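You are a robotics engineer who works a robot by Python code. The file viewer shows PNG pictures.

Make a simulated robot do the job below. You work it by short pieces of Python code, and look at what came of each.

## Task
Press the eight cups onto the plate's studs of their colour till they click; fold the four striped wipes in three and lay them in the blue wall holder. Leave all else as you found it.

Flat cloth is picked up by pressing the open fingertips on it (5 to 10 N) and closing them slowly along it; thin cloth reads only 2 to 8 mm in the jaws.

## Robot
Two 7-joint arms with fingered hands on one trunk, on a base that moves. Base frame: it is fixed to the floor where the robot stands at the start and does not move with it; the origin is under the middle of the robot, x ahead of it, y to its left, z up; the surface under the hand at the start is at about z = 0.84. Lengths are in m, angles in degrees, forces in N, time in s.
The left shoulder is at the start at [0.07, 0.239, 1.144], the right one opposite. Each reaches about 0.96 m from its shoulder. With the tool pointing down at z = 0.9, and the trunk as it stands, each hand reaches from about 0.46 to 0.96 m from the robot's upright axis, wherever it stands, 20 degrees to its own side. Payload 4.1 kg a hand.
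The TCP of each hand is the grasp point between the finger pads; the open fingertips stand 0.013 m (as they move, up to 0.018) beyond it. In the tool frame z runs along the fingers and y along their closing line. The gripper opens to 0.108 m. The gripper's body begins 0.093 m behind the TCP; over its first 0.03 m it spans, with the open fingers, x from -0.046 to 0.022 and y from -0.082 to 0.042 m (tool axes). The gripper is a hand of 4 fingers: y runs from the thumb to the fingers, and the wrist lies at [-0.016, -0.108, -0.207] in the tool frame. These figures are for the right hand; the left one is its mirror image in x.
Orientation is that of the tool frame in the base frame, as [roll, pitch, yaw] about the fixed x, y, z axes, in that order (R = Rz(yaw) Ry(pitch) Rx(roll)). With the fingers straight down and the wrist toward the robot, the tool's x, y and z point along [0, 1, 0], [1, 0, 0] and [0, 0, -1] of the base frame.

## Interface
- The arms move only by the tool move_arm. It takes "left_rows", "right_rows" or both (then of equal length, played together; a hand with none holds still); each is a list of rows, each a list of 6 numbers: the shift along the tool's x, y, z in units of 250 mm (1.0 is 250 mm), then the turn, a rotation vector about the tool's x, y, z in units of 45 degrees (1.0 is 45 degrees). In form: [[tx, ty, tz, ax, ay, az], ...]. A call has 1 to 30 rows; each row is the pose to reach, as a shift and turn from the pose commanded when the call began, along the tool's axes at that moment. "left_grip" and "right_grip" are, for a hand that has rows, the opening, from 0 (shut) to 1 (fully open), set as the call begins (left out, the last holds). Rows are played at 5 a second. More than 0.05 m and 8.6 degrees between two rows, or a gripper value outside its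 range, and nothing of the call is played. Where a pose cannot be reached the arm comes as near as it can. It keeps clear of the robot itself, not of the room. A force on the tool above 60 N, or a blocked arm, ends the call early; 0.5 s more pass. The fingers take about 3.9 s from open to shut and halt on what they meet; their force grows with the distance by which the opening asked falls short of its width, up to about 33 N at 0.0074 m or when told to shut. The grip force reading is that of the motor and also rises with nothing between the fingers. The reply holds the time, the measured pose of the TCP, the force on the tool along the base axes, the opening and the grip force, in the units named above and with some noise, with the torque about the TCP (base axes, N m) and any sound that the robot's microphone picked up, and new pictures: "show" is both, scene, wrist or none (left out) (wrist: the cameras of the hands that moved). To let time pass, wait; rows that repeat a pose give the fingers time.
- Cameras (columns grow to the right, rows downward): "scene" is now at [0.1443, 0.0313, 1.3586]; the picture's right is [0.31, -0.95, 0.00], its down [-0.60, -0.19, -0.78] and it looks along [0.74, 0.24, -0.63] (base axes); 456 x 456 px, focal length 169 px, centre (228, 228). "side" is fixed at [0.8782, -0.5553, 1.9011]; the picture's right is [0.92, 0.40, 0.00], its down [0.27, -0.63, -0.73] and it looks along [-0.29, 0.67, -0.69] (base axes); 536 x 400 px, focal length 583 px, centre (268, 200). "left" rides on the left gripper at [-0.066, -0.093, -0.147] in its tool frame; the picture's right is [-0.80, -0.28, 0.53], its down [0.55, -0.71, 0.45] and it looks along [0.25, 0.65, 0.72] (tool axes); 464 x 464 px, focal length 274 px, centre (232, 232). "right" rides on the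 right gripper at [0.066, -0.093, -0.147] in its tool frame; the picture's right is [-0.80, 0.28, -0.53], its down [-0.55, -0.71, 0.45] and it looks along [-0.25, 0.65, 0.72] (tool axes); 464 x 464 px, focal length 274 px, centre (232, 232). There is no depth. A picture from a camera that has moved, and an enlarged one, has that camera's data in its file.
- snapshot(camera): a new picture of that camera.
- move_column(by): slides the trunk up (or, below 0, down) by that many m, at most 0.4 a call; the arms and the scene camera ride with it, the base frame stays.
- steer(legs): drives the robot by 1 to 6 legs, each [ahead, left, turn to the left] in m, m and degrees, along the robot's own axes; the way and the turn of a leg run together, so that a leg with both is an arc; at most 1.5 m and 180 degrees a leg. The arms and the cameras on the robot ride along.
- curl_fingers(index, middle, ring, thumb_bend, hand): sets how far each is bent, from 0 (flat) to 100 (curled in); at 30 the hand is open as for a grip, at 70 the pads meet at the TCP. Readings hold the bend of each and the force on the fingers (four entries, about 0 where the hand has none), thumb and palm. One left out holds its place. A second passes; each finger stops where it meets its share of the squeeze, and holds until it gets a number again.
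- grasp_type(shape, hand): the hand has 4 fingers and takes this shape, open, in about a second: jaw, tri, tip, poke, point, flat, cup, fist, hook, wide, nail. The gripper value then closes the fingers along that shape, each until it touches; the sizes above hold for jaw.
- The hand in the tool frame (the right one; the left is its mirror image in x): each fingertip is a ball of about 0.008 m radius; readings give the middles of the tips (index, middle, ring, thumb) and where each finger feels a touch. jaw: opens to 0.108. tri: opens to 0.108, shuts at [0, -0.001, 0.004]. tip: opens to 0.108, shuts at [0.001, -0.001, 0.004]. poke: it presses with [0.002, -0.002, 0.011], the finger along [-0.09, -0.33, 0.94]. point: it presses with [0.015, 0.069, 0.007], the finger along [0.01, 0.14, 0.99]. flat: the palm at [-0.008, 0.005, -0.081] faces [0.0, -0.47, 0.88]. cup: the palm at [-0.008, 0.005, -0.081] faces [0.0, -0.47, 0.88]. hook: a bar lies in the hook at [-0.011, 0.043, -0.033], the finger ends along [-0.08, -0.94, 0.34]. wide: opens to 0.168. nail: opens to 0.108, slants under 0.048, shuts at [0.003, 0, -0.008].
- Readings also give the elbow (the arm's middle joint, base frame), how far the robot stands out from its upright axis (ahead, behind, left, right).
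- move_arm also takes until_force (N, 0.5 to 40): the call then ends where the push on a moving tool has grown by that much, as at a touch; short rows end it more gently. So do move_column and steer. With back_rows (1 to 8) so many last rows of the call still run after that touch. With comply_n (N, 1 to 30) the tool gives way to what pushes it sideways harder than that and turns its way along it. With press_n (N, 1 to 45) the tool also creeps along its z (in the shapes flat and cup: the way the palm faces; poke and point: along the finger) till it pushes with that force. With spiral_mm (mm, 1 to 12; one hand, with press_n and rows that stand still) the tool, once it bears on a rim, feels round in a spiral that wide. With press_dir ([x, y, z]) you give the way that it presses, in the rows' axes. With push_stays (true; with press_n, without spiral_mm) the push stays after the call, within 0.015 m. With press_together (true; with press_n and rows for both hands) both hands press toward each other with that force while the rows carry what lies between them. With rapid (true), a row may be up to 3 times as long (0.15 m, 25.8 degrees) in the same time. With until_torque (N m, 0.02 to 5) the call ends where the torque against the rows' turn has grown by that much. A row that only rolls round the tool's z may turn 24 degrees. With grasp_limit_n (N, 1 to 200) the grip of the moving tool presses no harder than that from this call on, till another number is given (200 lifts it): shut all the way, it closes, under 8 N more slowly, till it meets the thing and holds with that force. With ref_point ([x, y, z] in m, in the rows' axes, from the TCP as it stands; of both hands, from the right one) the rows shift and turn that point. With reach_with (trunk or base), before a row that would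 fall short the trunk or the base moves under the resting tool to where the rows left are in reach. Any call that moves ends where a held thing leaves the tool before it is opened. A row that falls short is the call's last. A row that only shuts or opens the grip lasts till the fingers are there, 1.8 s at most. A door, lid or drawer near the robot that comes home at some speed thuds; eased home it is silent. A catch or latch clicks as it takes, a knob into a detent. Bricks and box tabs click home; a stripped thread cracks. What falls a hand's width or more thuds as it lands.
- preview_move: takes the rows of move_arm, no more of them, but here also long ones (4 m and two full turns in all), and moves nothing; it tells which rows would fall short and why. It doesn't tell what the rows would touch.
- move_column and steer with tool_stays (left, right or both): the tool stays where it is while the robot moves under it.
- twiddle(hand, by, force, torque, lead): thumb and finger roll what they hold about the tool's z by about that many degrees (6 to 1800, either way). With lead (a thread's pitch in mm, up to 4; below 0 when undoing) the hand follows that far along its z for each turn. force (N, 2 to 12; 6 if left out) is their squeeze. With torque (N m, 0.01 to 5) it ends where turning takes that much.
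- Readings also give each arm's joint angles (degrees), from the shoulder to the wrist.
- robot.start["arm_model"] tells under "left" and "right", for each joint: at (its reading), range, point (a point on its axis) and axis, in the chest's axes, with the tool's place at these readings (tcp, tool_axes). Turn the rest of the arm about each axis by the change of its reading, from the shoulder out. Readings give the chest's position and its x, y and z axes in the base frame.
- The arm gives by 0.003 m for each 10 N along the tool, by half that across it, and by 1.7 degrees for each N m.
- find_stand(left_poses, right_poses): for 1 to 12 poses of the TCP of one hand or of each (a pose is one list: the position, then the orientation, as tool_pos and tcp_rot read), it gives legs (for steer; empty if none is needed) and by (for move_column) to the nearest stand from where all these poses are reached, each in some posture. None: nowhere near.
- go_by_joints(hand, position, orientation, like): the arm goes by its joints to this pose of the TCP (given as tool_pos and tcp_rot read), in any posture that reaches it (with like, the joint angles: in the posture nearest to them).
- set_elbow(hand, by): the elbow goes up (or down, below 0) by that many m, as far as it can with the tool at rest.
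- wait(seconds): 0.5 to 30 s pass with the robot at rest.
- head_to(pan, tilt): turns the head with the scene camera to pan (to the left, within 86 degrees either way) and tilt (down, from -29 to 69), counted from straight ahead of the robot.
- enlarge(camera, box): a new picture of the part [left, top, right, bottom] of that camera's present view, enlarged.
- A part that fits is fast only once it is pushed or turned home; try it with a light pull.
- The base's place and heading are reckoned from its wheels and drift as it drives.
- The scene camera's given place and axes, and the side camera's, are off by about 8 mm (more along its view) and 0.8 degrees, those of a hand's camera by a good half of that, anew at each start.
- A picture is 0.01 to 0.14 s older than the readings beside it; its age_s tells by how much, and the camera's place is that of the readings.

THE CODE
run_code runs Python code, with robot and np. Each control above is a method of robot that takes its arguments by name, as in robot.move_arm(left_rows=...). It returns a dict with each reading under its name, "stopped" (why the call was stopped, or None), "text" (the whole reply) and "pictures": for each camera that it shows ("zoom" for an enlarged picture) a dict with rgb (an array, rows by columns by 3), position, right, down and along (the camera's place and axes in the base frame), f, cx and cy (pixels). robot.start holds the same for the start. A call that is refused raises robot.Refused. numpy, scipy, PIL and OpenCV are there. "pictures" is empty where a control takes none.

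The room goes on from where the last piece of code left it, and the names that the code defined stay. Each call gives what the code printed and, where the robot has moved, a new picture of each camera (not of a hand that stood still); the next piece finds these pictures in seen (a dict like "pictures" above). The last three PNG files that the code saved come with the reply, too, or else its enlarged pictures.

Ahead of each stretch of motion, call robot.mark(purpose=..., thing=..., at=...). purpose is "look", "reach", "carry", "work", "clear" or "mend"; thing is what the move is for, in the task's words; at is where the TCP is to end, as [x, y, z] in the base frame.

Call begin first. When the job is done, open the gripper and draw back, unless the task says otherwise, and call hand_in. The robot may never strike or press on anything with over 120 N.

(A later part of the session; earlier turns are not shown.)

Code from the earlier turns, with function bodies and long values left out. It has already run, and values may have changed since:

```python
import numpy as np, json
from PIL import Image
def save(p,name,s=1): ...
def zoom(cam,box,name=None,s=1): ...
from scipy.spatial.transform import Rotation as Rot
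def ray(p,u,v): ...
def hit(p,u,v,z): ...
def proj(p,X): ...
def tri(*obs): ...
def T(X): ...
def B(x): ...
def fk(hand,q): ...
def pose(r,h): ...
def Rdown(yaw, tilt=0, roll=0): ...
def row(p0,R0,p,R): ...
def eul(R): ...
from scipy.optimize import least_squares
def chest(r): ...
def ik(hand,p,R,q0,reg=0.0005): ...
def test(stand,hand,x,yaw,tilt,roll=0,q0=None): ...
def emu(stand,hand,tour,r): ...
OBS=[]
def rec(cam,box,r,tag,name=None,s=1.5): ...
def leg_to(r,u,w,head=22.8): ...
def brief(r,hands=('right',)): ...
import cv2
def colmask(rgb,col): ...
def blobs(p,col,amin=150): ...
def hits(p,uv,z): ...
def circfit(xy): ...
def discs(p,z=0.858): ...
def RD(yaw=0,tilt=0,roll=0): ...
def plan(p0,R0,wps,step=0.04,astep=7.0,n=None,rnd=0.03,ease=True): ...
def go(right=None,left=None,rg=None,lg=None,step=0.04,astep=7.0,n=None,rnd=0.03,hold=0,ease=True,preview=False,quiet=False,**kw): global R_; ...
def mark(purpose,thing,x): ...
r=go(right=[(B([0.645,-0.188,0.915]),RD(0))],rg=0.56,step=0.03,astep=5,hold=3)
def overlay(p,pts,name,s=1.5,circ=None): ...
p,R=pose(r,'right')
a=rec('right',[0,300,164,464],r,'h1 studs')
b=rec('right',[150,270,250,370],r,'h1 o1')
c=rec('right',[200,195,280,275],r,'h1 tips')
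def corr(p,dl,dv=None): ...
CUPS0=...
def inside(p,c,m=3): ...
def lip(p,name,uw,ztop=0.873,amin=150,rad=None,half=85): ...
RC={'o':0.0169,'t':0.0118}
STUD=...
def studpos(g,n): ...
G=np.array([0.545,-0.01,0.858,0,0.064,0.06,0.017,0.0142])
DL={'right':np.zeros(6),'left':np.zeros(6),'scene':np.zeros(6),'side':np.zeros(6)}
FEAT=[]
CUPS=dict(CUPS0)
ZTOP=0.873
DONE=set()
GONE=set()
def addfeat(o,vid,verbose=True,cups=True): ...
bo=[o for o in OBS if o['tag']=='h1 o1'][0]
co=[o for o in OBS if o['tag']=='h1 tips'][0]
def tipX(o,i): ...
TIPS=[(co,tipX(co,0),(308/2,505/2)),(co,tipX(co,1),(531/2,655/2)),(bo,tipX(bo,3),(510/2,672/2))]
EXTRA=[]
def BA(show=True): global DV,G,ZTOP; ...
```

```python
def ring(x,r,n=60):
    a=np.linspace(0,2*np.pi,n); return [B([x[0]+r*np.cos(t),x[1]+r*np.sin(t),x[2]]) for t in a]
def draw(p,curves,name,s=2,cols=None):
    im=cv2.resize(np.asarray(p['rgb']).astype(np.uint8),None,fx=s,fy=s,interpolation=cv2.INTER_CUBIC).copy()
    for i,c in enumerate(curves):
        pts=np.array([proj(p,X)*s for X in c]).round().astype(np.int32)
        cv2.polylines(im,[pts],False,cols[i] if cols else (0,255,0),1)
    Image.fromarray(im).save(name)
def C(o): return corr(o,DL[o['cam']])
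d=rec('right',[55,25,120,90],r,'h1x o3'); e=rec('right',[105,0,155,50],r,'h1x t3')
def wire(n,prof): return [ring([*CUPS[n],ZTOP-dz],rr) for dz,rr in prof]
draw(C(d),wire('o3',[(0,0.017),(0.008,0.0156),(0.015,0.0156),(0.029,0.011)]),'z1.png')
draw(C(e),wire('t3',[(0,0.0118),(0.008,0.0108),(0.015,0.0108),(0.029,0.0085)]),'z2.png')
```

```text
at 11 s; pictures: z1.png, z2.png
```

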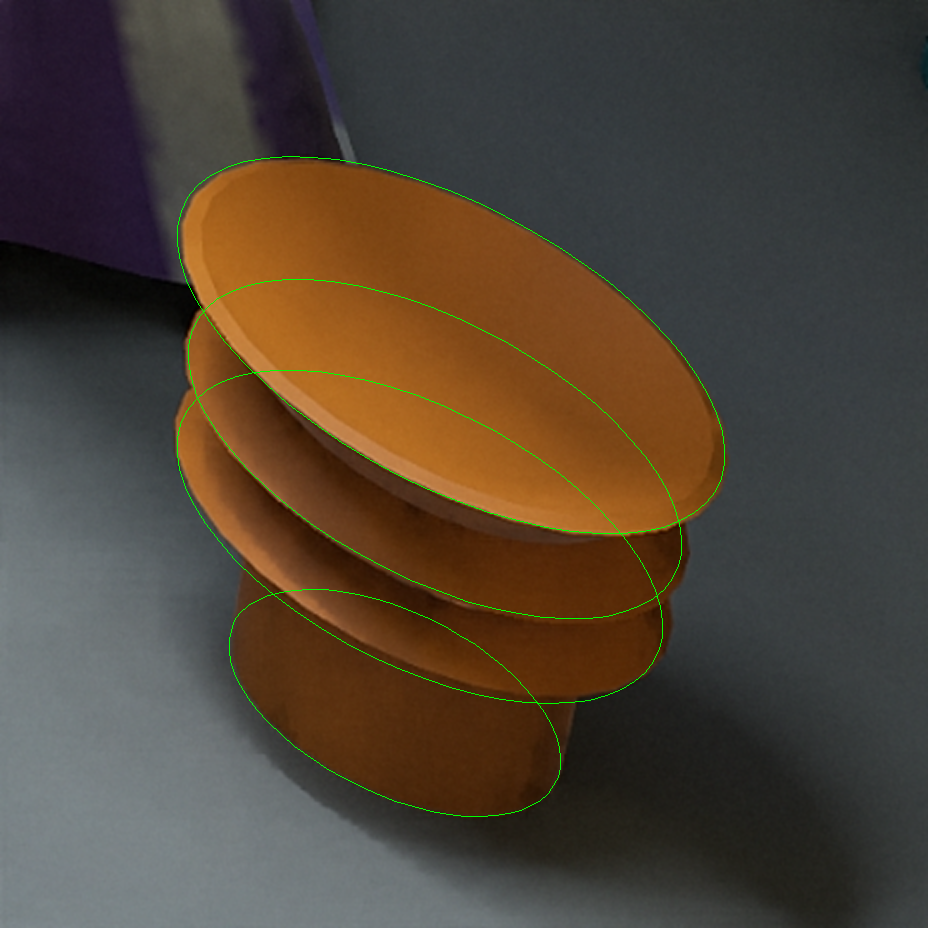

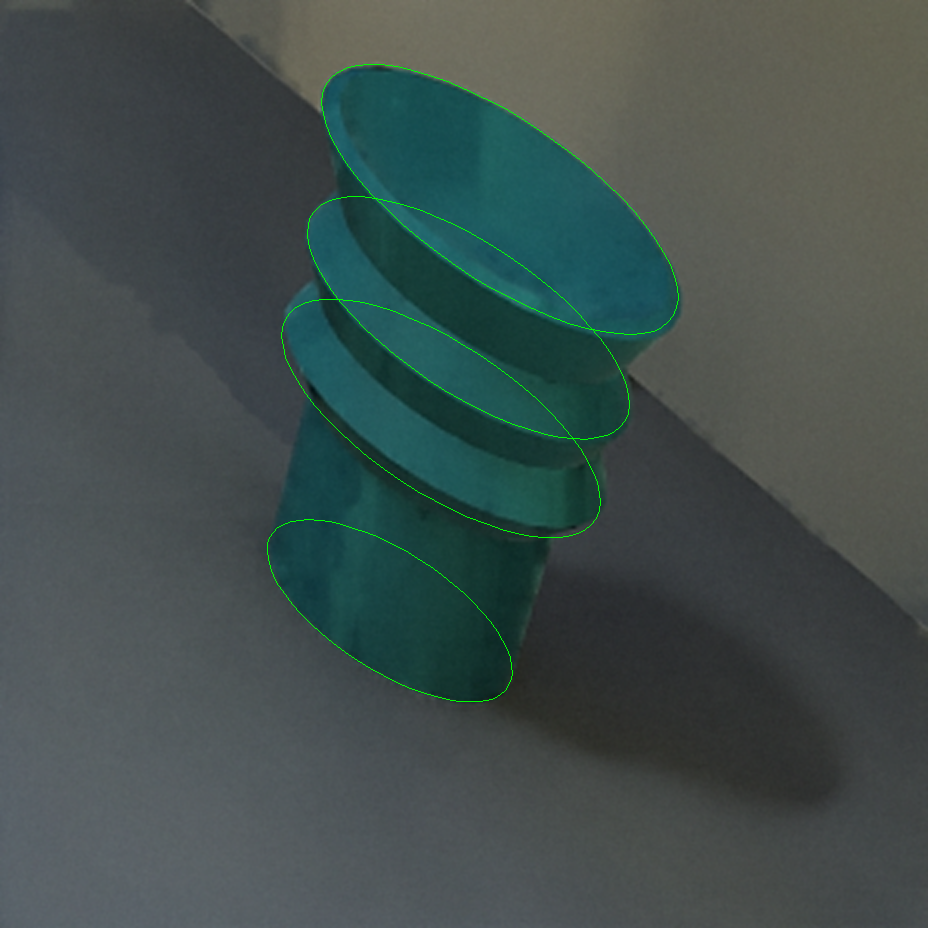

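```python
x=np.array([CUPS['o1'][0]-0.001,CUPS['o1'][1],0.8655])
mark('reach','orange cup',x)
r=go(right=[(B(x+[0,0,0.025]),RD(0)),(B(x),RD(0))],rg=0.45,step=0.015,rnd=0.015,hold=1)
p,R=pose(r,'right')
r=go(right=[(B(x),RD(0))],rg=0.17,n=1,hold=2)
print(r['text'])
b=rec('right',[170,240,270,340],r,'g1 o1'); draw(C(b),wire('o1',[(0,0.017),(0.008,0.0156),(0.015,0.0156),(0.029,0.011)]),'z1.png')
```

```text
t=12.7 stopped=None base=[0.0783 0.2153] h=22.5 chestz=1.2414
 right: T=[ 0.6415 -0.1932  0.8647] y=[ 1.    -0.002 -0.   ] z=[-0.  0. -1.] F=[ 0.7 -0.4  1.2] M=[-0.11, 0.16, 0.16] open=0.048 gf=0.0 ff=[0.1, 0.0, 0.0, 0.0, 0.1, 0.0] q=[  28.   79.  -43.  104. -126.   46. -138.]
  [right joints allow a turn about the tool's z of]: [340.0, -10.0]
t=13.8 stopped=None base=[0.0783 0.2153] h=22.5 chestz=1.2414
 right: T=[ 0.6415 -0.1932  0.8659] y=[1.    0.007 0.   ] z=[ 0.  0. -1.] F=[-0.5 -0.3  0.3] M=[0.04, -0.03, 0.09] open=0.0272 gf=33.1 ff=[15.4, 7.5, 0.1, 0.0, 22.3, 0.0] q=[  28.   79.  -43.  104. -126.   46. -139.]
  [left_mean force]: [-1.85, 2.87, 0.43]
  [right_mean force]: [-0.32, -0.41, 0.38]
  [right_touch]: [[0.0061, 0.0169, 0.0031], [-0.0067, 0.0179, 0.003], None, [-0.0008, -0.0103, 0.0002]]
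  [right joints allow a turn about the tool's z of]: [340.0, -10.0]
time_s: 13.8
left_tool_pos: [0.2632, 0.8419, 1.1519]
left_tcp_rot: [-179.8, 0.1, 112.5]
left_ft_force: [-1.8, 2.9, 0.4]
left_mean force: [-1.85, 2.87, 0.43]
left_moment: [-0.48, -0.31, -0.24]
left_opening: 0.1076
left_grip_force: 0.0
left_shape: jaw
left_bend: [30.0, 30.0, 30.0, 30.0]
left_finger forces: [0.1, 0.0, 0.0, 0.0, 0.0, 0.0]
left_fingertips: [[-0.0085, 0.0614, 0.0035], [0.0098, 0.0611, 0.0039], [0.028, 0.0617, 0.0], [0.006, -0.0612, 0.002]]
left_joint angles: [-0.9, 85.1, 22.5, 132.7, 76.8, -81.3, 41.1]
left_elbow: [-0.159, 0.838, 1.221]
right_tool_pos: [0.6662, 0.0705, 0.8659]
right_tcp_rot: [180.0, 0.0, 113.2]
right_ft_force: [-0.3, -0.5, 0.3]
right_mean force: [-0.32, -0.41, 0.38]
right_moment: [0.04, -0.03, 0.09]
right_opening: 0.0272
right_grip_force: 33.1
right_shape: jaw
right_bend: [60.0, 60.0, 62.0, 61.0]
right_finger forces: [15.4, 7.5, 0.1, 0.0, 22.3, 0.0]
right_fingertips: [[0.0079, 0.0206, 0.0038], [-0.0098, 0.022, 0.0043], [-0.0265, 0.02, 0.0], [0.0, -0.0154, 0.0014]]
right_touch: [[0.0061, 0.0169, 0.0031], [-0.0067, 0.0179, 0.003], -, [-0.0008, -0.0103, 0.0002]]
right_joint angles: [28.5, 78.8, -43.3, 103.8, -125.8, 45.7, -139.0]
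right_elbow: [0.4, -0.253, 1.182]
right joints allow a turn about the tool's z of: [340.0, -10.0]
trunk travel left (down, up): [-0.749, 0.191]
robot x, y, heading: [-0.0112, 0.2288, 22.5]
stands out: [0.63, 0.29, 0.7, 0.67]
chest position: [-0.0076, 0.2273, 1.2414]
chest axes: [[0.9241, 0.3822, -0.0027], [-0.3822, 0.9241, -0.0001], [0.0024, 0.0011, 1.0]]
head pan, tilt: [-0.1, 48.0]
at 14 s; pictures: scene, right, side, z1.png
```

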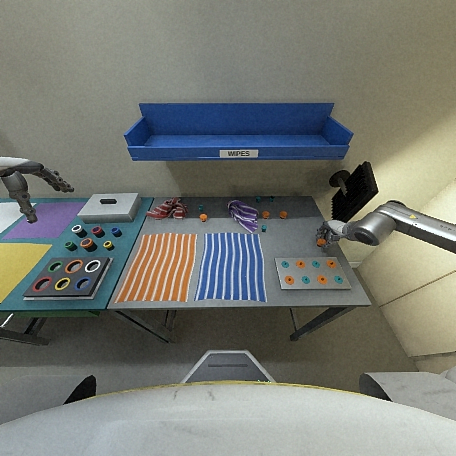

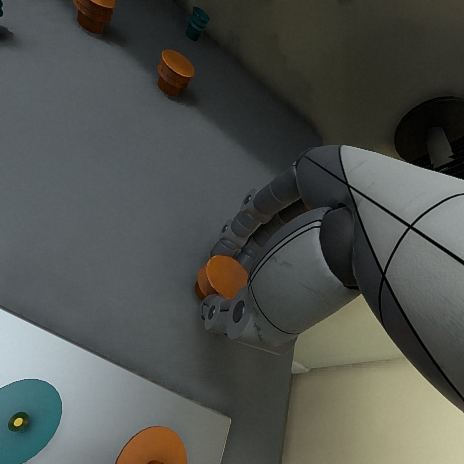

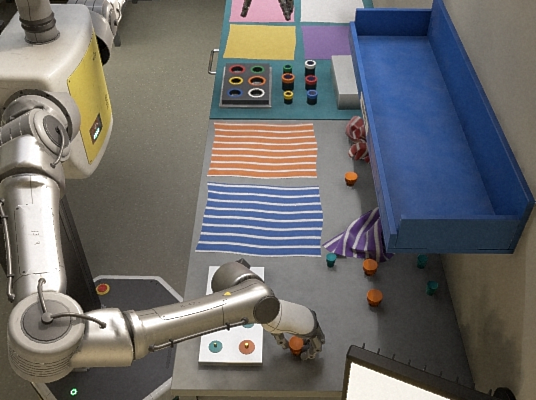

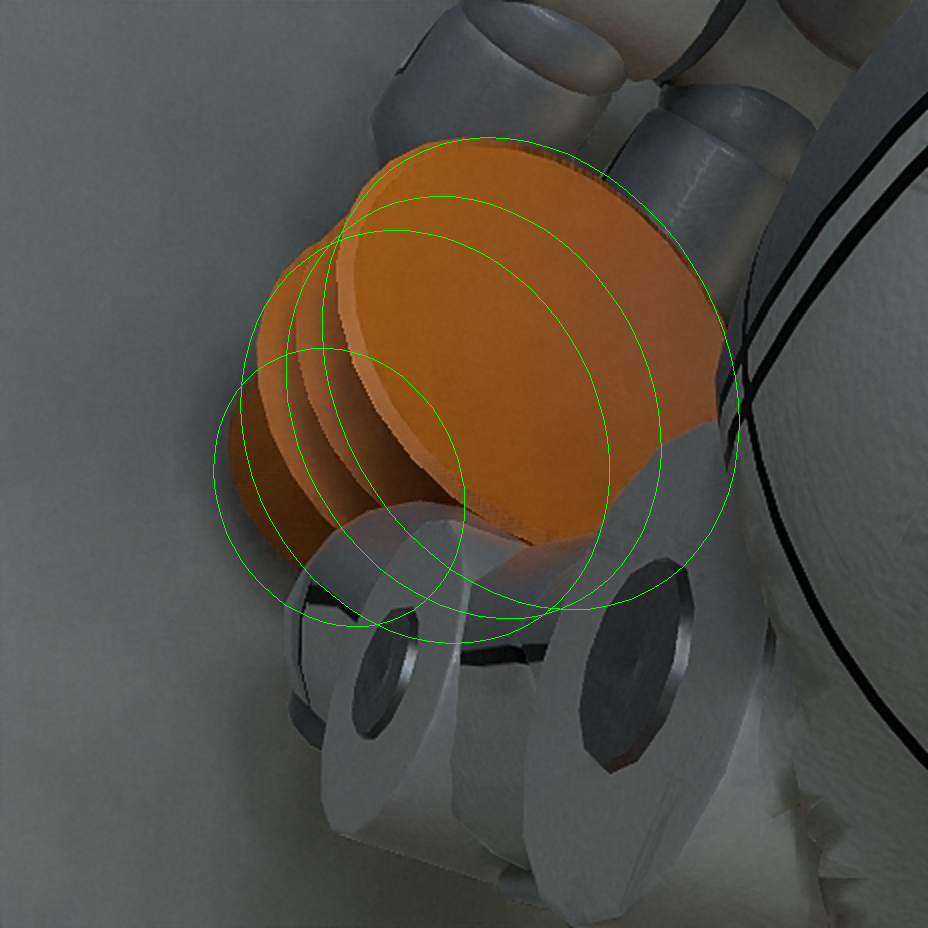

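```python
PROF={'o':[(0,0.0170),(0.0008,0.0168),(0.0080,0.0159),(0.0143,0.0159),(0.017,0.0111),(0.029,0.0111)],
      't':[(0,0.0119),(0.0008,0.0118),(0.0080,0.0109),(0.0143,0.0109),(0.017,0.0084),(0.029,0.0084)]}
def cuprings(x,col,tool,n=48):
    # x: centre (11 mm under the lip) in tool frame + lean (ax,ay): axis pointing lip->neck = (ax,ay,1)
    p,R=tool; ax=np.array([x[3],x[4],1.]); ax/=np.linalg.norm(ax)
    e1=np.cross([0,1,0],ax); e1/=np.linalg.norm(e1); e2=np.cross(ax,e1); a=np.linspace(0,2*np.pi,n+1)
    return [p+((x[:3]+ax*(dz-0.011))[None]+rr*(np.outer(np.cos(a),e1)+np.outer(np.sin(a),e2)))@R.T for dz,rr in PROF[col]]
def projs(p,X):
    d=X-p['position']; w=d@p['along']; return np.c_[p['cx']+p['f']*(d@p['right'])/w,p['cy']+p['f']*(d@p['down'])/w]
def sdist(poly,pts):
    h=cv2.convexHull(poly.astype(np.float32),returnPoints=False)[:,0]; q=poly[h]; e=np.roll(q,-1,0)-q; L=np.linalg.norm(e,axis=1); ok=L>1e-6
    q=q[ok];e=e[ok]/L[ok,None]; nrm=np.c_[e[:,1],-e[:,0]]
    if ((q-q.mean(0))*nrm).sum()<0: nrm=-nrm
    return (pts@nrm.T-(q*nrm).sum(1)[None]).max(1)
def fitcup(o,col,name='z1.png',x0=None,tool=None,lippts=None,prior=(0.003,0.25)):
    p=C(o); tool=tool or o['tool']
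    x0=np.array([-0.0005,0.0035,0.002,0,-0.08]) if x0 is None else np.array(x0,float)
    ctr=proj(p,tool[0]+tool[1]@x0[:3]); bl=blobs(o,col,800)
    c=max(bl,key=lambda c:cv2.pointPolygonTest(c.astype(np.float32),(float(ctr[0]),float(ctr[1])),True)); c=c[inside(o,c)][::3]
    sc=((tool[0]+tool[1]@x0[:3]-p['position'])@p['along'])/p['f']
    def sil(x):
        rg=[projs(p,r_) for r_ in cuprings(x,col,tool)]
        return (np.min([sdist(np.r_[rg[0],rg[1]],c),sdist(rg[2],c),sdist(rg[3],c),sdist(np.r_[rg[4],rg[5]],c)],axis=0)+0.5)*sc,rg
    x=x0.copy()
    for fs in [0.001,0.0004,0.0002,0.00012]:
        def res(x):
            d,rg=sil(x); rr=np.sign(d)*np.sqrt(np.where(d<0,d*d/(1+(d/fs)**2),np.log1p((d/(3*fs))**2)*9*fs*fs))/0.0003
            out=[rr,(x[:3]-x0[:3])/prior[0],(x[3:]-x0[3:])/prior[1]]
            if lippts is not None: out.append(sdist(rg[0],np.array(lippts,float))*sc/0.0001)
            return np.concatenate(out)
        x=least_squares(res,x,x_scale=[.001]*3+[.05]*2).x
    d,_=sil(x)
    if name: draw(p,cuprings(x,col,tool),name)
    print('cup in tool',x[:3],'lean deg',np.degrees(np.arctan(x[3:])).round(1),'inl',int((abs(d)<0.0002).sum()),len(d))
    return x
xc=fitcup(b,'o')
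```

```text
cup in tool [0.0005 0.0028 0.0037] lean deg [-1.  2.] inl 50 226
at 14 s; pictures: z1.png
```

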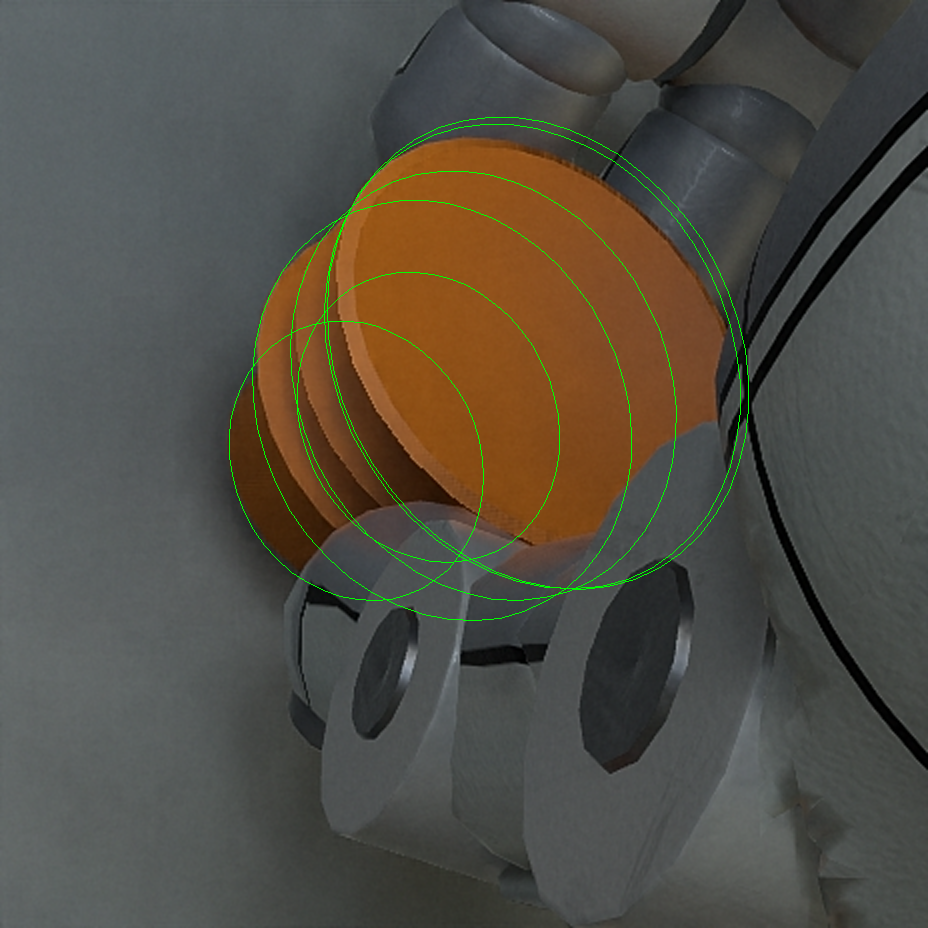

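```python
GONE.add('o1')
a=rec('right',[0,330,200,464],r,'g1 studs'); addfeat(a,'g1')
d=rec('right',[60,0,220,110],r,'g1 cups'); addfeat(d,'g1')
BA()
s=studpos(G,'A3'); off=np.array([0.0035,0.0,0])
x=s-off+[0,0,0.0217+0.018]
mark('carry','orange cup',x)
p=T(pose(r,'right')[0])
r=go(right=[(B(p+[0,0,0.048]),RD(0)),(B(x+[0,0,0.012]),RD(0)),(B(x),RD(0))],step=0.025,rnd=0.02,hold=2)
b=rec('right',[160,245,260,345],r,'a1 cup')
draw(C(b),cuprings(xc,'o',b['tool'])[2:]+[ring(s,0.017),ring(s,0.004),ring(s+[0,0,0.01],0.002)],'z1.png',cols=[(0,255,0)]*4+[(255,0,0)]*3)
```

```text
g1 studs A3 [ 0.5431 -0.1955  0.8608]
g1 studs A2 [ 0.5431 -0.1358  0.8608]
g1 cups o2 [ 0.8142 -0.0693  0.8728]
g1 cups t2 [ 0.9425 -0.0387  0.8728]
rms 0.30005369679846805
right [ 0.0044  0.0009  0.0015  0.0016  0.0067 -0.0071] sd [0.0006 0.0008 0.0016 0.0031 0.0028 0.004 ]
scene [ 0.0009  0.0012 -0.0049 -0.0021  0.0017  0.0003]
G [ 0.5427 -0.0157  0.8602  0.0022  0.0639  0.0599  0.0169  0.0142] sd [0.0012 0.0009 0.0016 0.005 ] ztop 0.8722304405032862 0.0015581743683199926 {'o': np.float64(0.01702432224536061), 't': np.float64(0.011595083331715859)}
{'o2': array([ 0.8166, -0.0686]), 'o3': array([0.8168, 0.0181]), 'o4': array([0.7991, 0.3253]), 't1': array([0.7283, 0.0401]), 't2': array([ 0.9467, -0.0375]), 't3': array([0.9394, 0.0396]), 't4': array([0.8722, 0.3436])}
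t=16.3 stopped=None base=[0.0783 0.2153] h=22.5 chestz=1.2414
 right: T=[ 0.539  -0.1946  0.9001] y=[ 1.    -0.003 -0.002] z=[-0.002  0.    -1.   ] F=[ 0.4 -2.  -0.1] M=[0.2, 0.28, 0.31] open=0.0228 gf=19.4 ff=[13.9, 10.5, 0.0, 0.1, 17.5, 0.0] q=[  18.   94.  -40.  123. -130.   43. -124.]
  [left_mean force]: [-1.68, 2.89, 0.51]
  [right_mean force]: [1.05, -1.49, 0.11]
  [right_touch]: [[0.0075, 0.0158, 0.0038], [-0.0075, 0.0149, 0.0036], None, [-0.001, -0.0143, 0.0023]]
  [right joints allow a turn about the tool's z of]: [320.0, -10.0]
at 16 s; pictures: scene, right, side, z1.png
```

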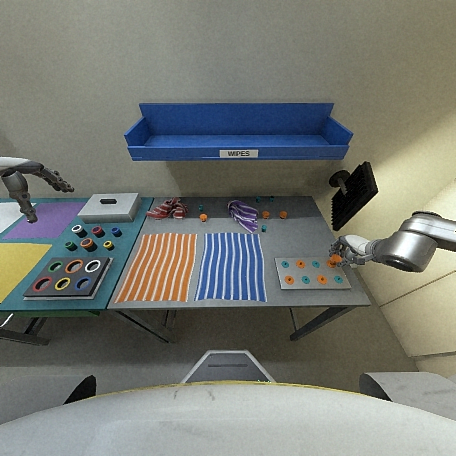

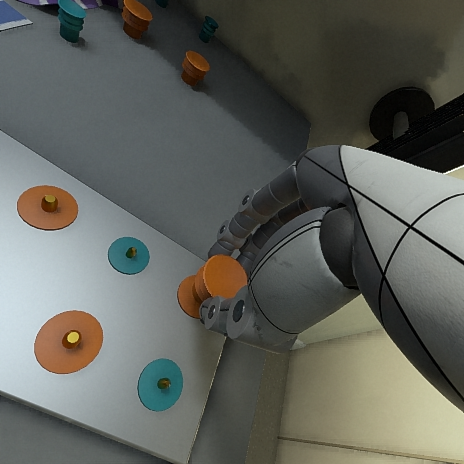

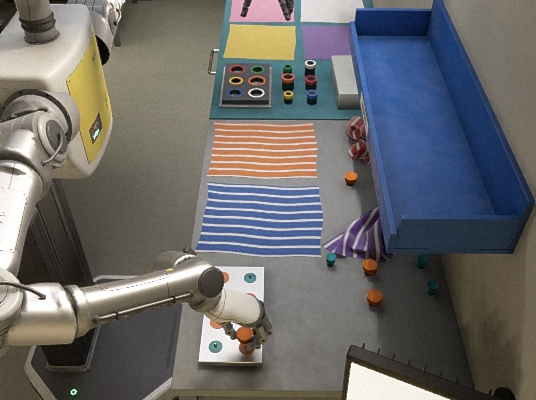

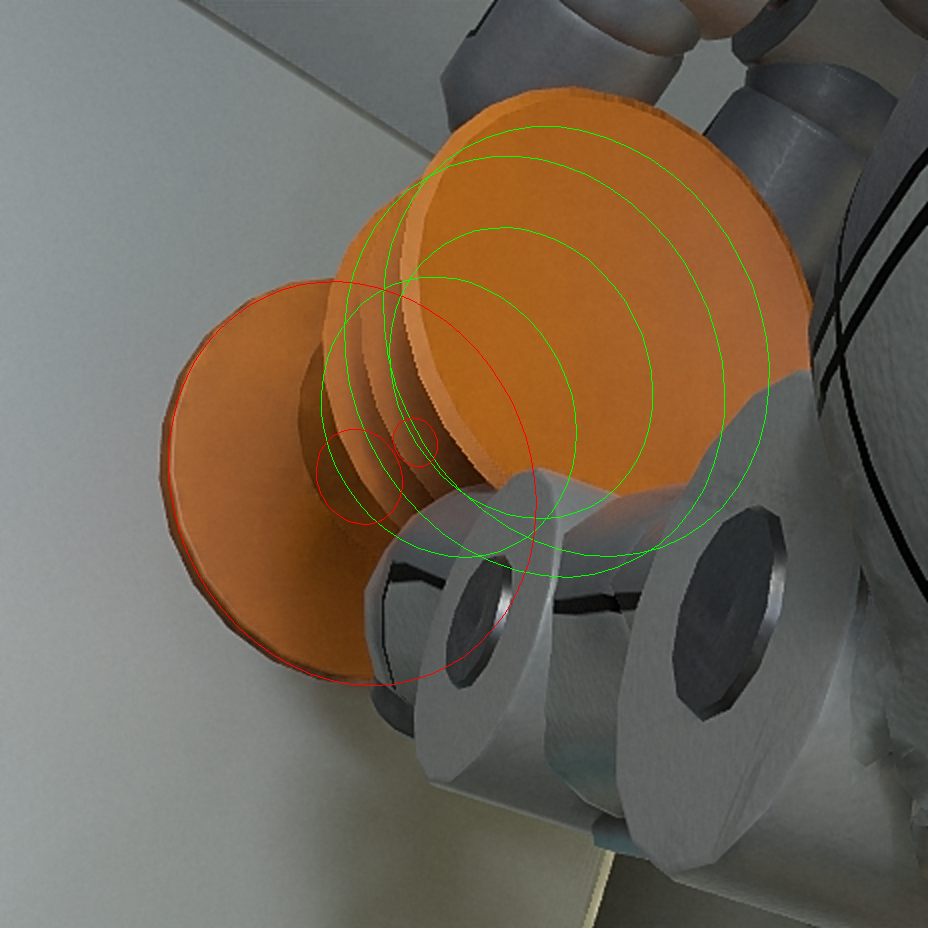

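```python
a=rec('right',[0,160,170,330],r,'a1 studs'); addfeat(a,'a1',cups=False)
a2=rec('right',[20,280,200,460],r,'a1 studs2'); addfeat(a2,'a1',cups=False)
d=rec('right',[40,0,230,120],r,'a1 cups'); addfeat(d,'a1')
BA()
def touchc(r,h='right'):
    t=r[h+'_touch']; P=np.array([t[0],t[1],t[3]]); x,_=circfit(P[:,:2]); return x,P[:,2]
print(touchc(r), r['right_fingertips'])
def neckfit(o,col,pts,x0):
    p=C(o); x0=np.array(x0,float)
    sc=0.2/p['f']
    def res(x):
        rg=[projs(p,r_) for r_ in cuprings(np.r_[x,0,0],col,o['tool'])]
        return np.r_[sdist(np.r_[rg[4],rg[5]],np.array(pts,float))*sc/0.0002,(x-x0)/[0.0015,0.0015,0.001]]
    s=least_squares(res,x0,x_scale=0.001); print(s.x,s.fun.round(1)); return np.r_[s.x,0,0]
xc=neckfit(b,'o',np.array([(320,347),(305,375),(299,410),(303,450),(320,495),(345,530)])/2,[0.0008,0.0015,0.0037])
s=studpos(G,'A3')
draw(C(b),cuprings(xc,'o',b['tool'])+[ring(s,0.017),ring(s,0.004),ring(s+[0,0,0.01],0.002)],'z1.png',cols=[(0,255,0)]*6+[(255,0,0)]*3)
e=rec('right',[15,175,85,245],r,'a1x stud'); s1=studpos(G,'A1')
draw(C(e),[ring(s1,0.017),ring(s1,0.004),ring(s1+[0,0,0.01],0.0025)],'z2.png')
```

```text
a1 studs B2 [ 0.4793 -0.1354  0.8602]
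a1 studs A1 [ 0.5429 -0.0753  0.8602]
a1 studs A2 [ 0.543  -0.1352  0.8602]
a1 studs2 B2 [ 0.4792 -0.1354  0.8602]
a1 studs2 A3 [ 0.5427 -0.1948  0.8602]
a1 studs2 B3 [ 0.4793 -0.1951  0.8602]
a1 cups o2 [ 0.8151 -0.0687  0.8722]
a1 cups o3 [0.8154 0.0181 0.8722]
a1 cups t1 [0.7277 0.0394 0.8722]
a1 cups t2 [ 0.9434 -0.0379  0.8722]
rms 0.3243571697256174
right [ 0.0041  0.0007  0.0011  0.001   0.0083 -0.007 ] sd [0.0006 0.0007 0.0015 0.0026 0.0024 0.0031]
scene [ 0.0008  0.0013 -0.0046 -0.0019  0.002   0.0008]
G [ 0.5427 -0.0155  0.8603  0.0017  0.0639  0.0599  0.0169  0.0143] sd [0.0011 0.0008 0.0014 0.004 ] ztop 0.8721586984467425 0.0014249148939440171 {'o': np.float64(0.01700253059193732), 't': np.float64(0.01155893601533631)}
{'o2': array([ 0.8168, -0.0687]), 'o3': array([0.817 , 0.0181]), 'o4': array([0.7995, 0.3251]), 't1': array([0.7286, 0.0397]), 't2': array([ 0.9468, -0.0378]), 't3': array([0.9395, 0.0394]), 't4': array([0.8727, 0.3434])}
(array([0.0008, 0.0014, 0.0158]), array([0.0038, 0.0036, 0.0023])) [[0.0098, 0.0197, 0.0043], [-0.0095, 0.0193, 0.0035], [-0.0266, 0.015, 0.0], [-0.0015, -0.0188, 0.0032]]
[0.0012 0.0011 0.0039] [-0.5  0.3  0.3  0.  -0.1 -0.1  0.2 -0.3  0.2]
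at 16 s; pictures: z1.png, z2.png
```

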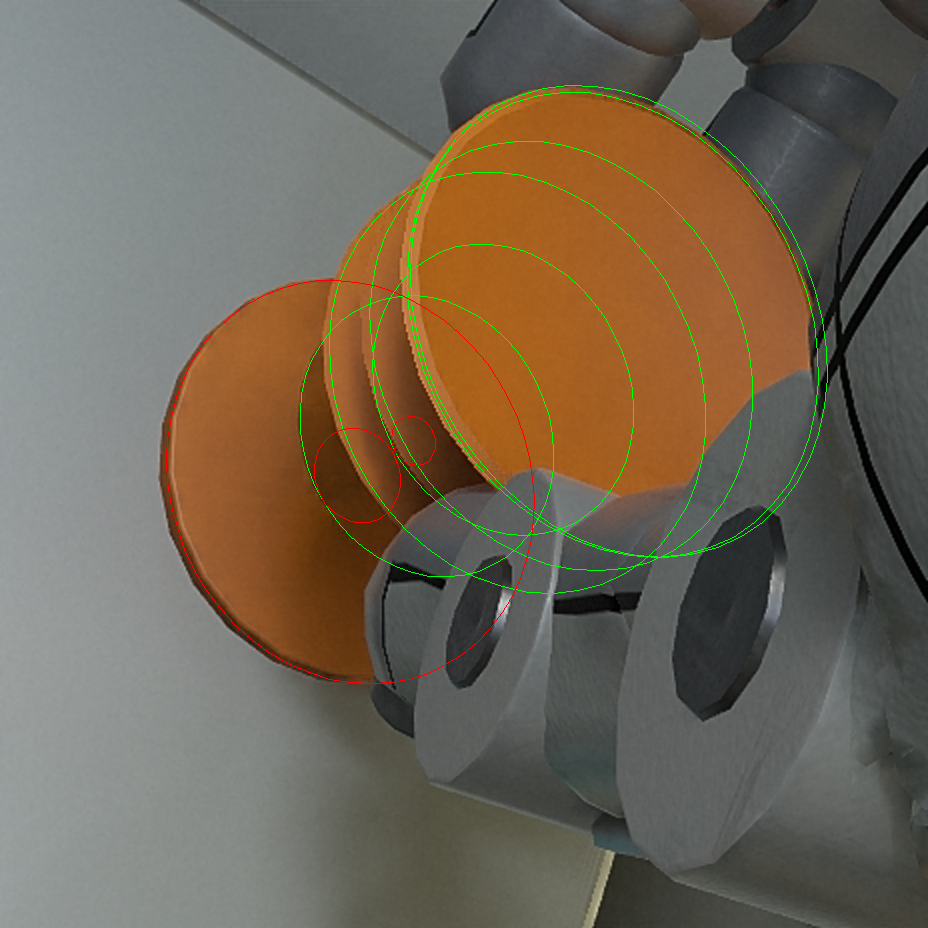

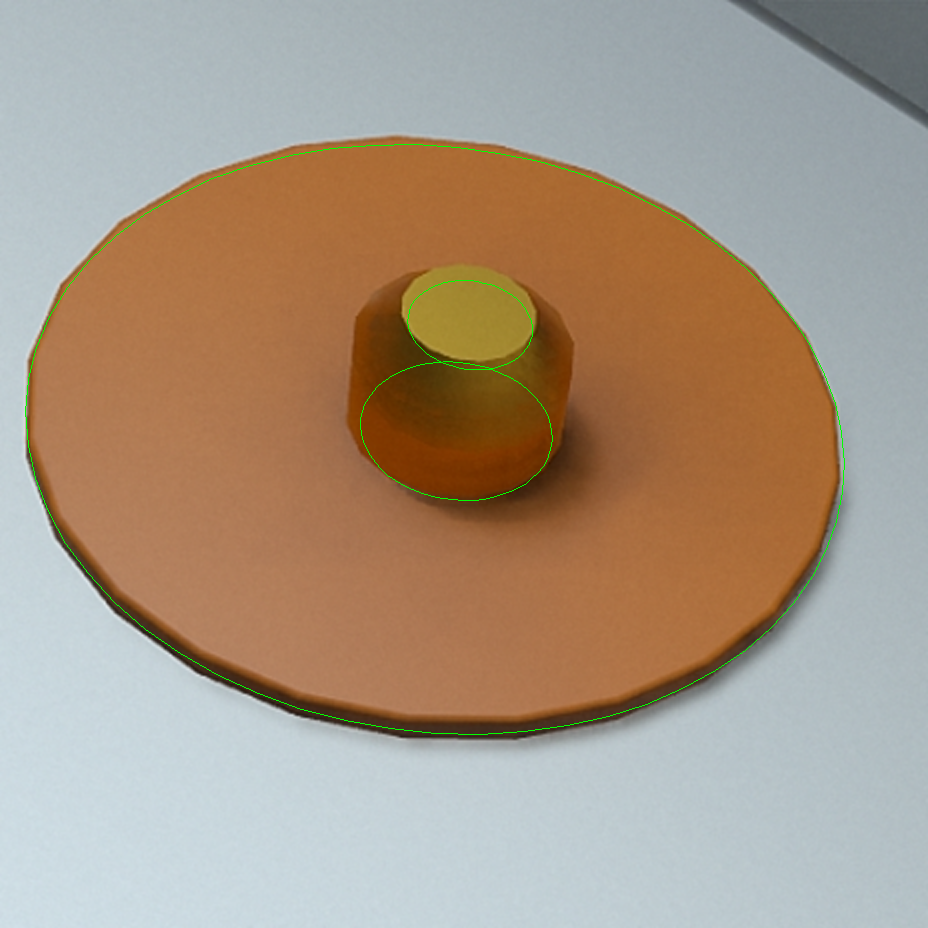

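```python
s=studpos(G,'A3'); off=np.array([0.0012,0.001,0])
x=s-off+[0,0,0.0219+0.0125]
mark('work','orange cup',s-off+[0,0,0.022])
r=go(right=[(B(x),RD(0))],n=2,ease=False,hold=1)
r=robot.move_arm(right_rows=[[0]*6]*8,press_n=20); R_=r; brief(r); print(r['text'][:400])
b=rec('right',[160,245,260,345],r,'p1 cup')
draw(C(b),[ring(s+[0,0,0.029-dz],rr) for dz,rr in PROF['o']]+[ring(s,0.017)],'z1.png')
```

```text
t=17.4 stopped=None base=[0.0783 0.2153] h=22.5 chestz=1.2414
 right: T=[ 0.5423 -0.1958  0.8948] y=[ 1.    -0.002 -0.002] z=[-0.002  0.    -1.   ] F=[-1.6 -1.6  0.8] M=[0.2, 0.04, 0.17] open=0.0232 gf=20.8 ff=[15.6, 11.9, 0.0, 0.0, 19.0, 0.1] q=[  18.   93.  -40.  122. -131.   43. -124.]
  [right_touch]: [[0.008, 0.0167, 0.0039], [-0.0077, 0.0159, 0.0036], None, [-0.0009, -0.0138, 0.0021]]
  [right joints allow a turn about the tool's z of]: [330.0, -10.0]
t=19.5 stopped=None base=[0.0782 0.2153] h=22.5 chestz=1.2416
 right: T=[ 0.5424 -0.1959  0.8818] y=[ 1.    -0.003  0.003] z=[ 0.003 -0.002 -1.   ] F=[-4.1 -2.5 19.4] M=[-0.16, -0.05, 0.07] open=0.0232 gf=23.3 ff=[15.6, 11.7, 0.0, 0.0, 23.6, 0.0] q=[  18.   91.  -40.  121. -133.   42. -124.]
  [left_mean force]: [-1.52, 2.67, 0.48]
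  [right_mean force]: [-1.47, -2.09, 11.06]
  [right_touch]: [[0.0069, 0.0159, 0.0041], [-0.0077, 0.0153, 0.0039], None, [-0.0017, -0.0137, 0.0017]]
  [right joints allow a turn about the tool's z of]: [330.0, -10.0]
  [heard]: snap
time_s: 19.5
left_tool_pos: [0.2618, 0.8423, 1.1518]
left_tcp_rot: [-179.8, 0.1, 112.5]
left_ft_force: [-1.5, 2.7, 0.4]
left_mean force: [-1.52, 2.67, 0.48]
left_moment: [-0.41, -0.25, -0.25]
left_opening: 0.1076
left_grip_force: 0.0
left_shape: jaw
left_bend: [30.0, 30.0, 30.0, 30.0]
left_finger forces: [0.0, 0.1, 0.1, 0.0, 0.0, 0.0]
left_fingertips: [[-0.0085, 0.0614, 0.0035], [0.0098, 0.0611, 0
at 19 s; pictures: scene, right, side, z1.png
```

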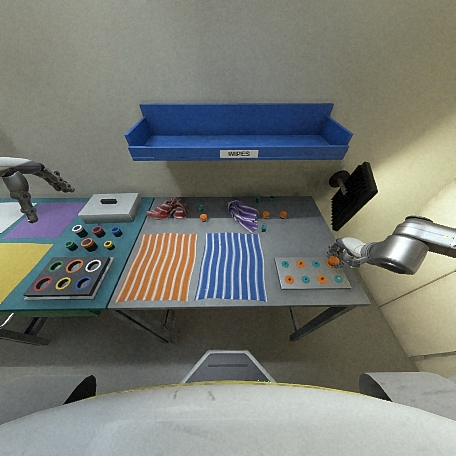

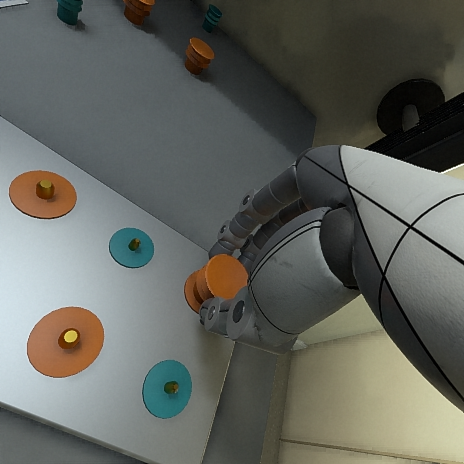

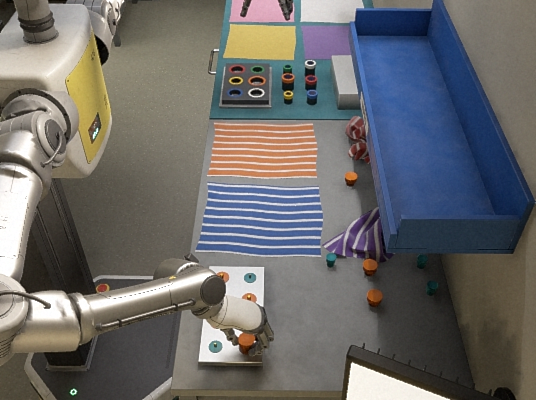

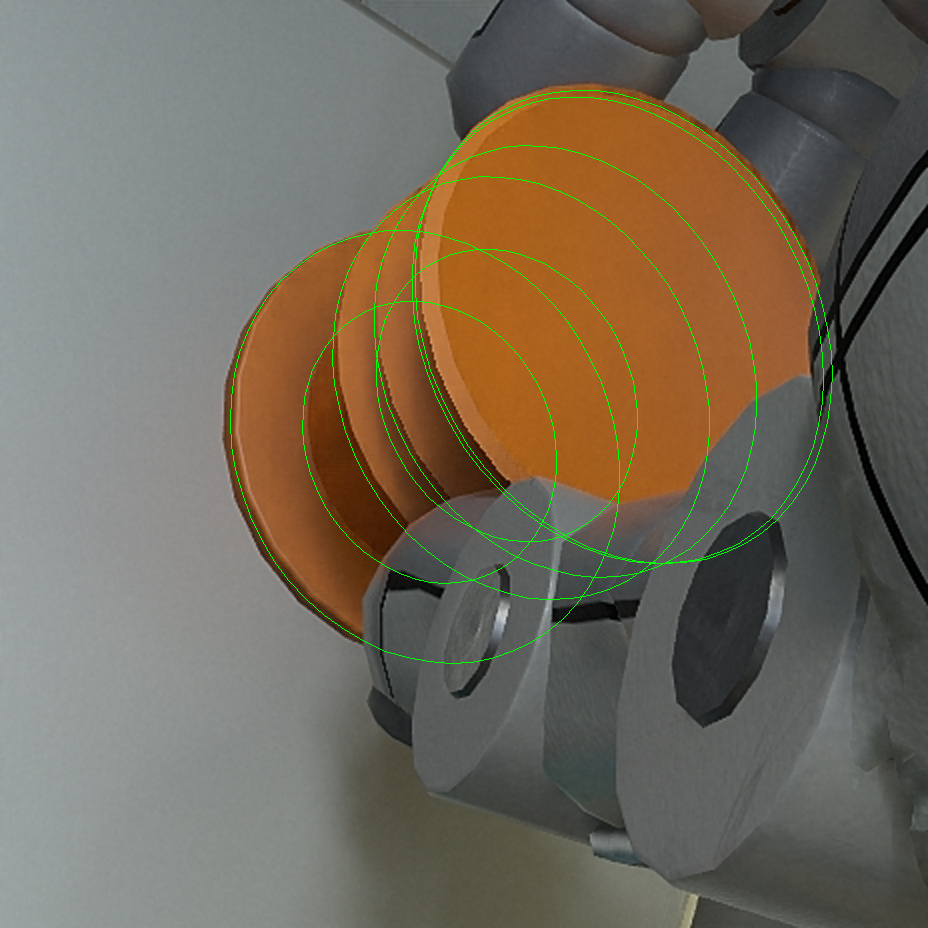

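```python
r=robot.move_arm(right_rows=[[0]*6]*5,press_n=3,press_dir=[0,0,-1]); R_=r; brief(r)
```

```text
t=21.0 stopped=None base=[0.0783 0.2153] h=22.5 chestz=1.2414
 right: T=[ 0.5419 -0.1961  0.884 ] y=[ 1.    -0.003 -0.002] z=[-0.002  0.002 -1.   ] F=[-1.4  1.3 -6.7] M=[-0.23, -0.05, -0.08] open=0.022 gf=17.4 ff=[11.3, 8.4, 0.0, 0.1, 15.1, 0.0] q=[  18.   92.  -40.  121. -132.   42. -124.]
  [left_mean force]: [-1.77, 2.46, -0.35]
  [right_mean force]: [-2.63, 0.58, -1.96]
  [right_touch]: [[0.0082, 0.0169, 0.0041], [-0.0084, 0.0158, 0.0044], None, [-0.0013, -0.0136, 0.0031]]
  [right joints allow a turn about the tool's z of]: [330.0, -10.0]
at 21 s; pictures: scene, side
```

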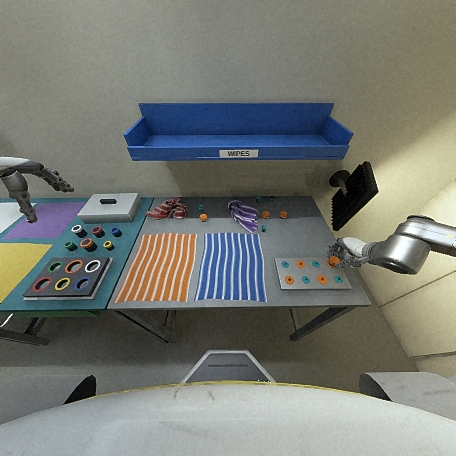

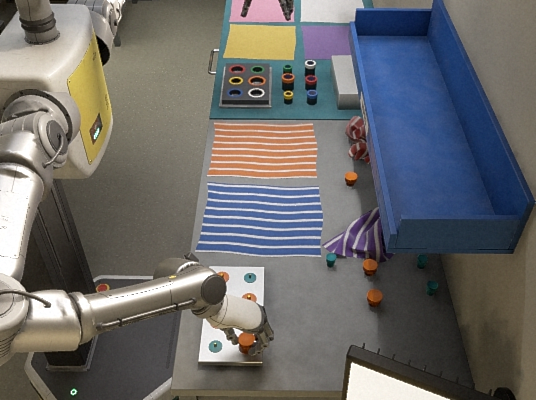

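```python
DONE.add('A3')
def armpts(r,h,q=None):
    c,Rc=chest(r); p,R,pts,axs=fk(h,r[h+'_joint angles'] if q is None else q)
    return c+Rc@p,(Rc@pts.T).T+c,(Rc@axs.T).T
print(np.array(r['chest axes']))
def chest(r):
    h=np.radians(r['robot x, y, heading'][2]); A=np.array(r['chest axes'])
    Rc=A.T if abs(A[0,1]-np.sin(h))<abs(A[1,0]-np.sin(h)) else A
    return np.array(r['chest position']),Rc
tp,pts,axs=armpts(r,'right'); print(tp,pose(r,'right')[0])
def cyl(c,a,rad,t0,t1):
    e1=np.cross(a,[0,0,1.]);e1/=np.linalg.norm(e1);e2=np.cross(a,e1);an=np.linspace(0,2*np.pi,40)
    return [[c+a*t+rad*(np.cos(k)*e1+np.sin(k)*e2) for k in an] for t in (t0,t1)]
zs=rec('side',[130,215,290,375],r,'w side'); draw(zs,cyl(pts[5],axs[5],0.045,-0.06,0.06)+[[pts[3],pts[4],pts[5],pts[6]]],'z1.png')
zc_=rec('scene',[330,190,456,316],r,'w scene'); draw(C(zc_),cyl(pts[5],axs[5],0.045,-0.06,0.06)+[[pts[3],pts[4],pts[5],pts[6]]],'z2.png')
zh=rec('scene',[290,90,380,180],r,'holder R','z3.png',2)
```

```text
[[ 0.9241  0.3822 -0.0028]
 [-0.3822  0.9241  0.0003]
 [ 0.0027  0.0008  1.    ]]
[0.5736 0.0266 0.8849] [0.5756 0.0292 0.884 ]
at 21 s; pictures: z1.png, z2.png, z3.png
```

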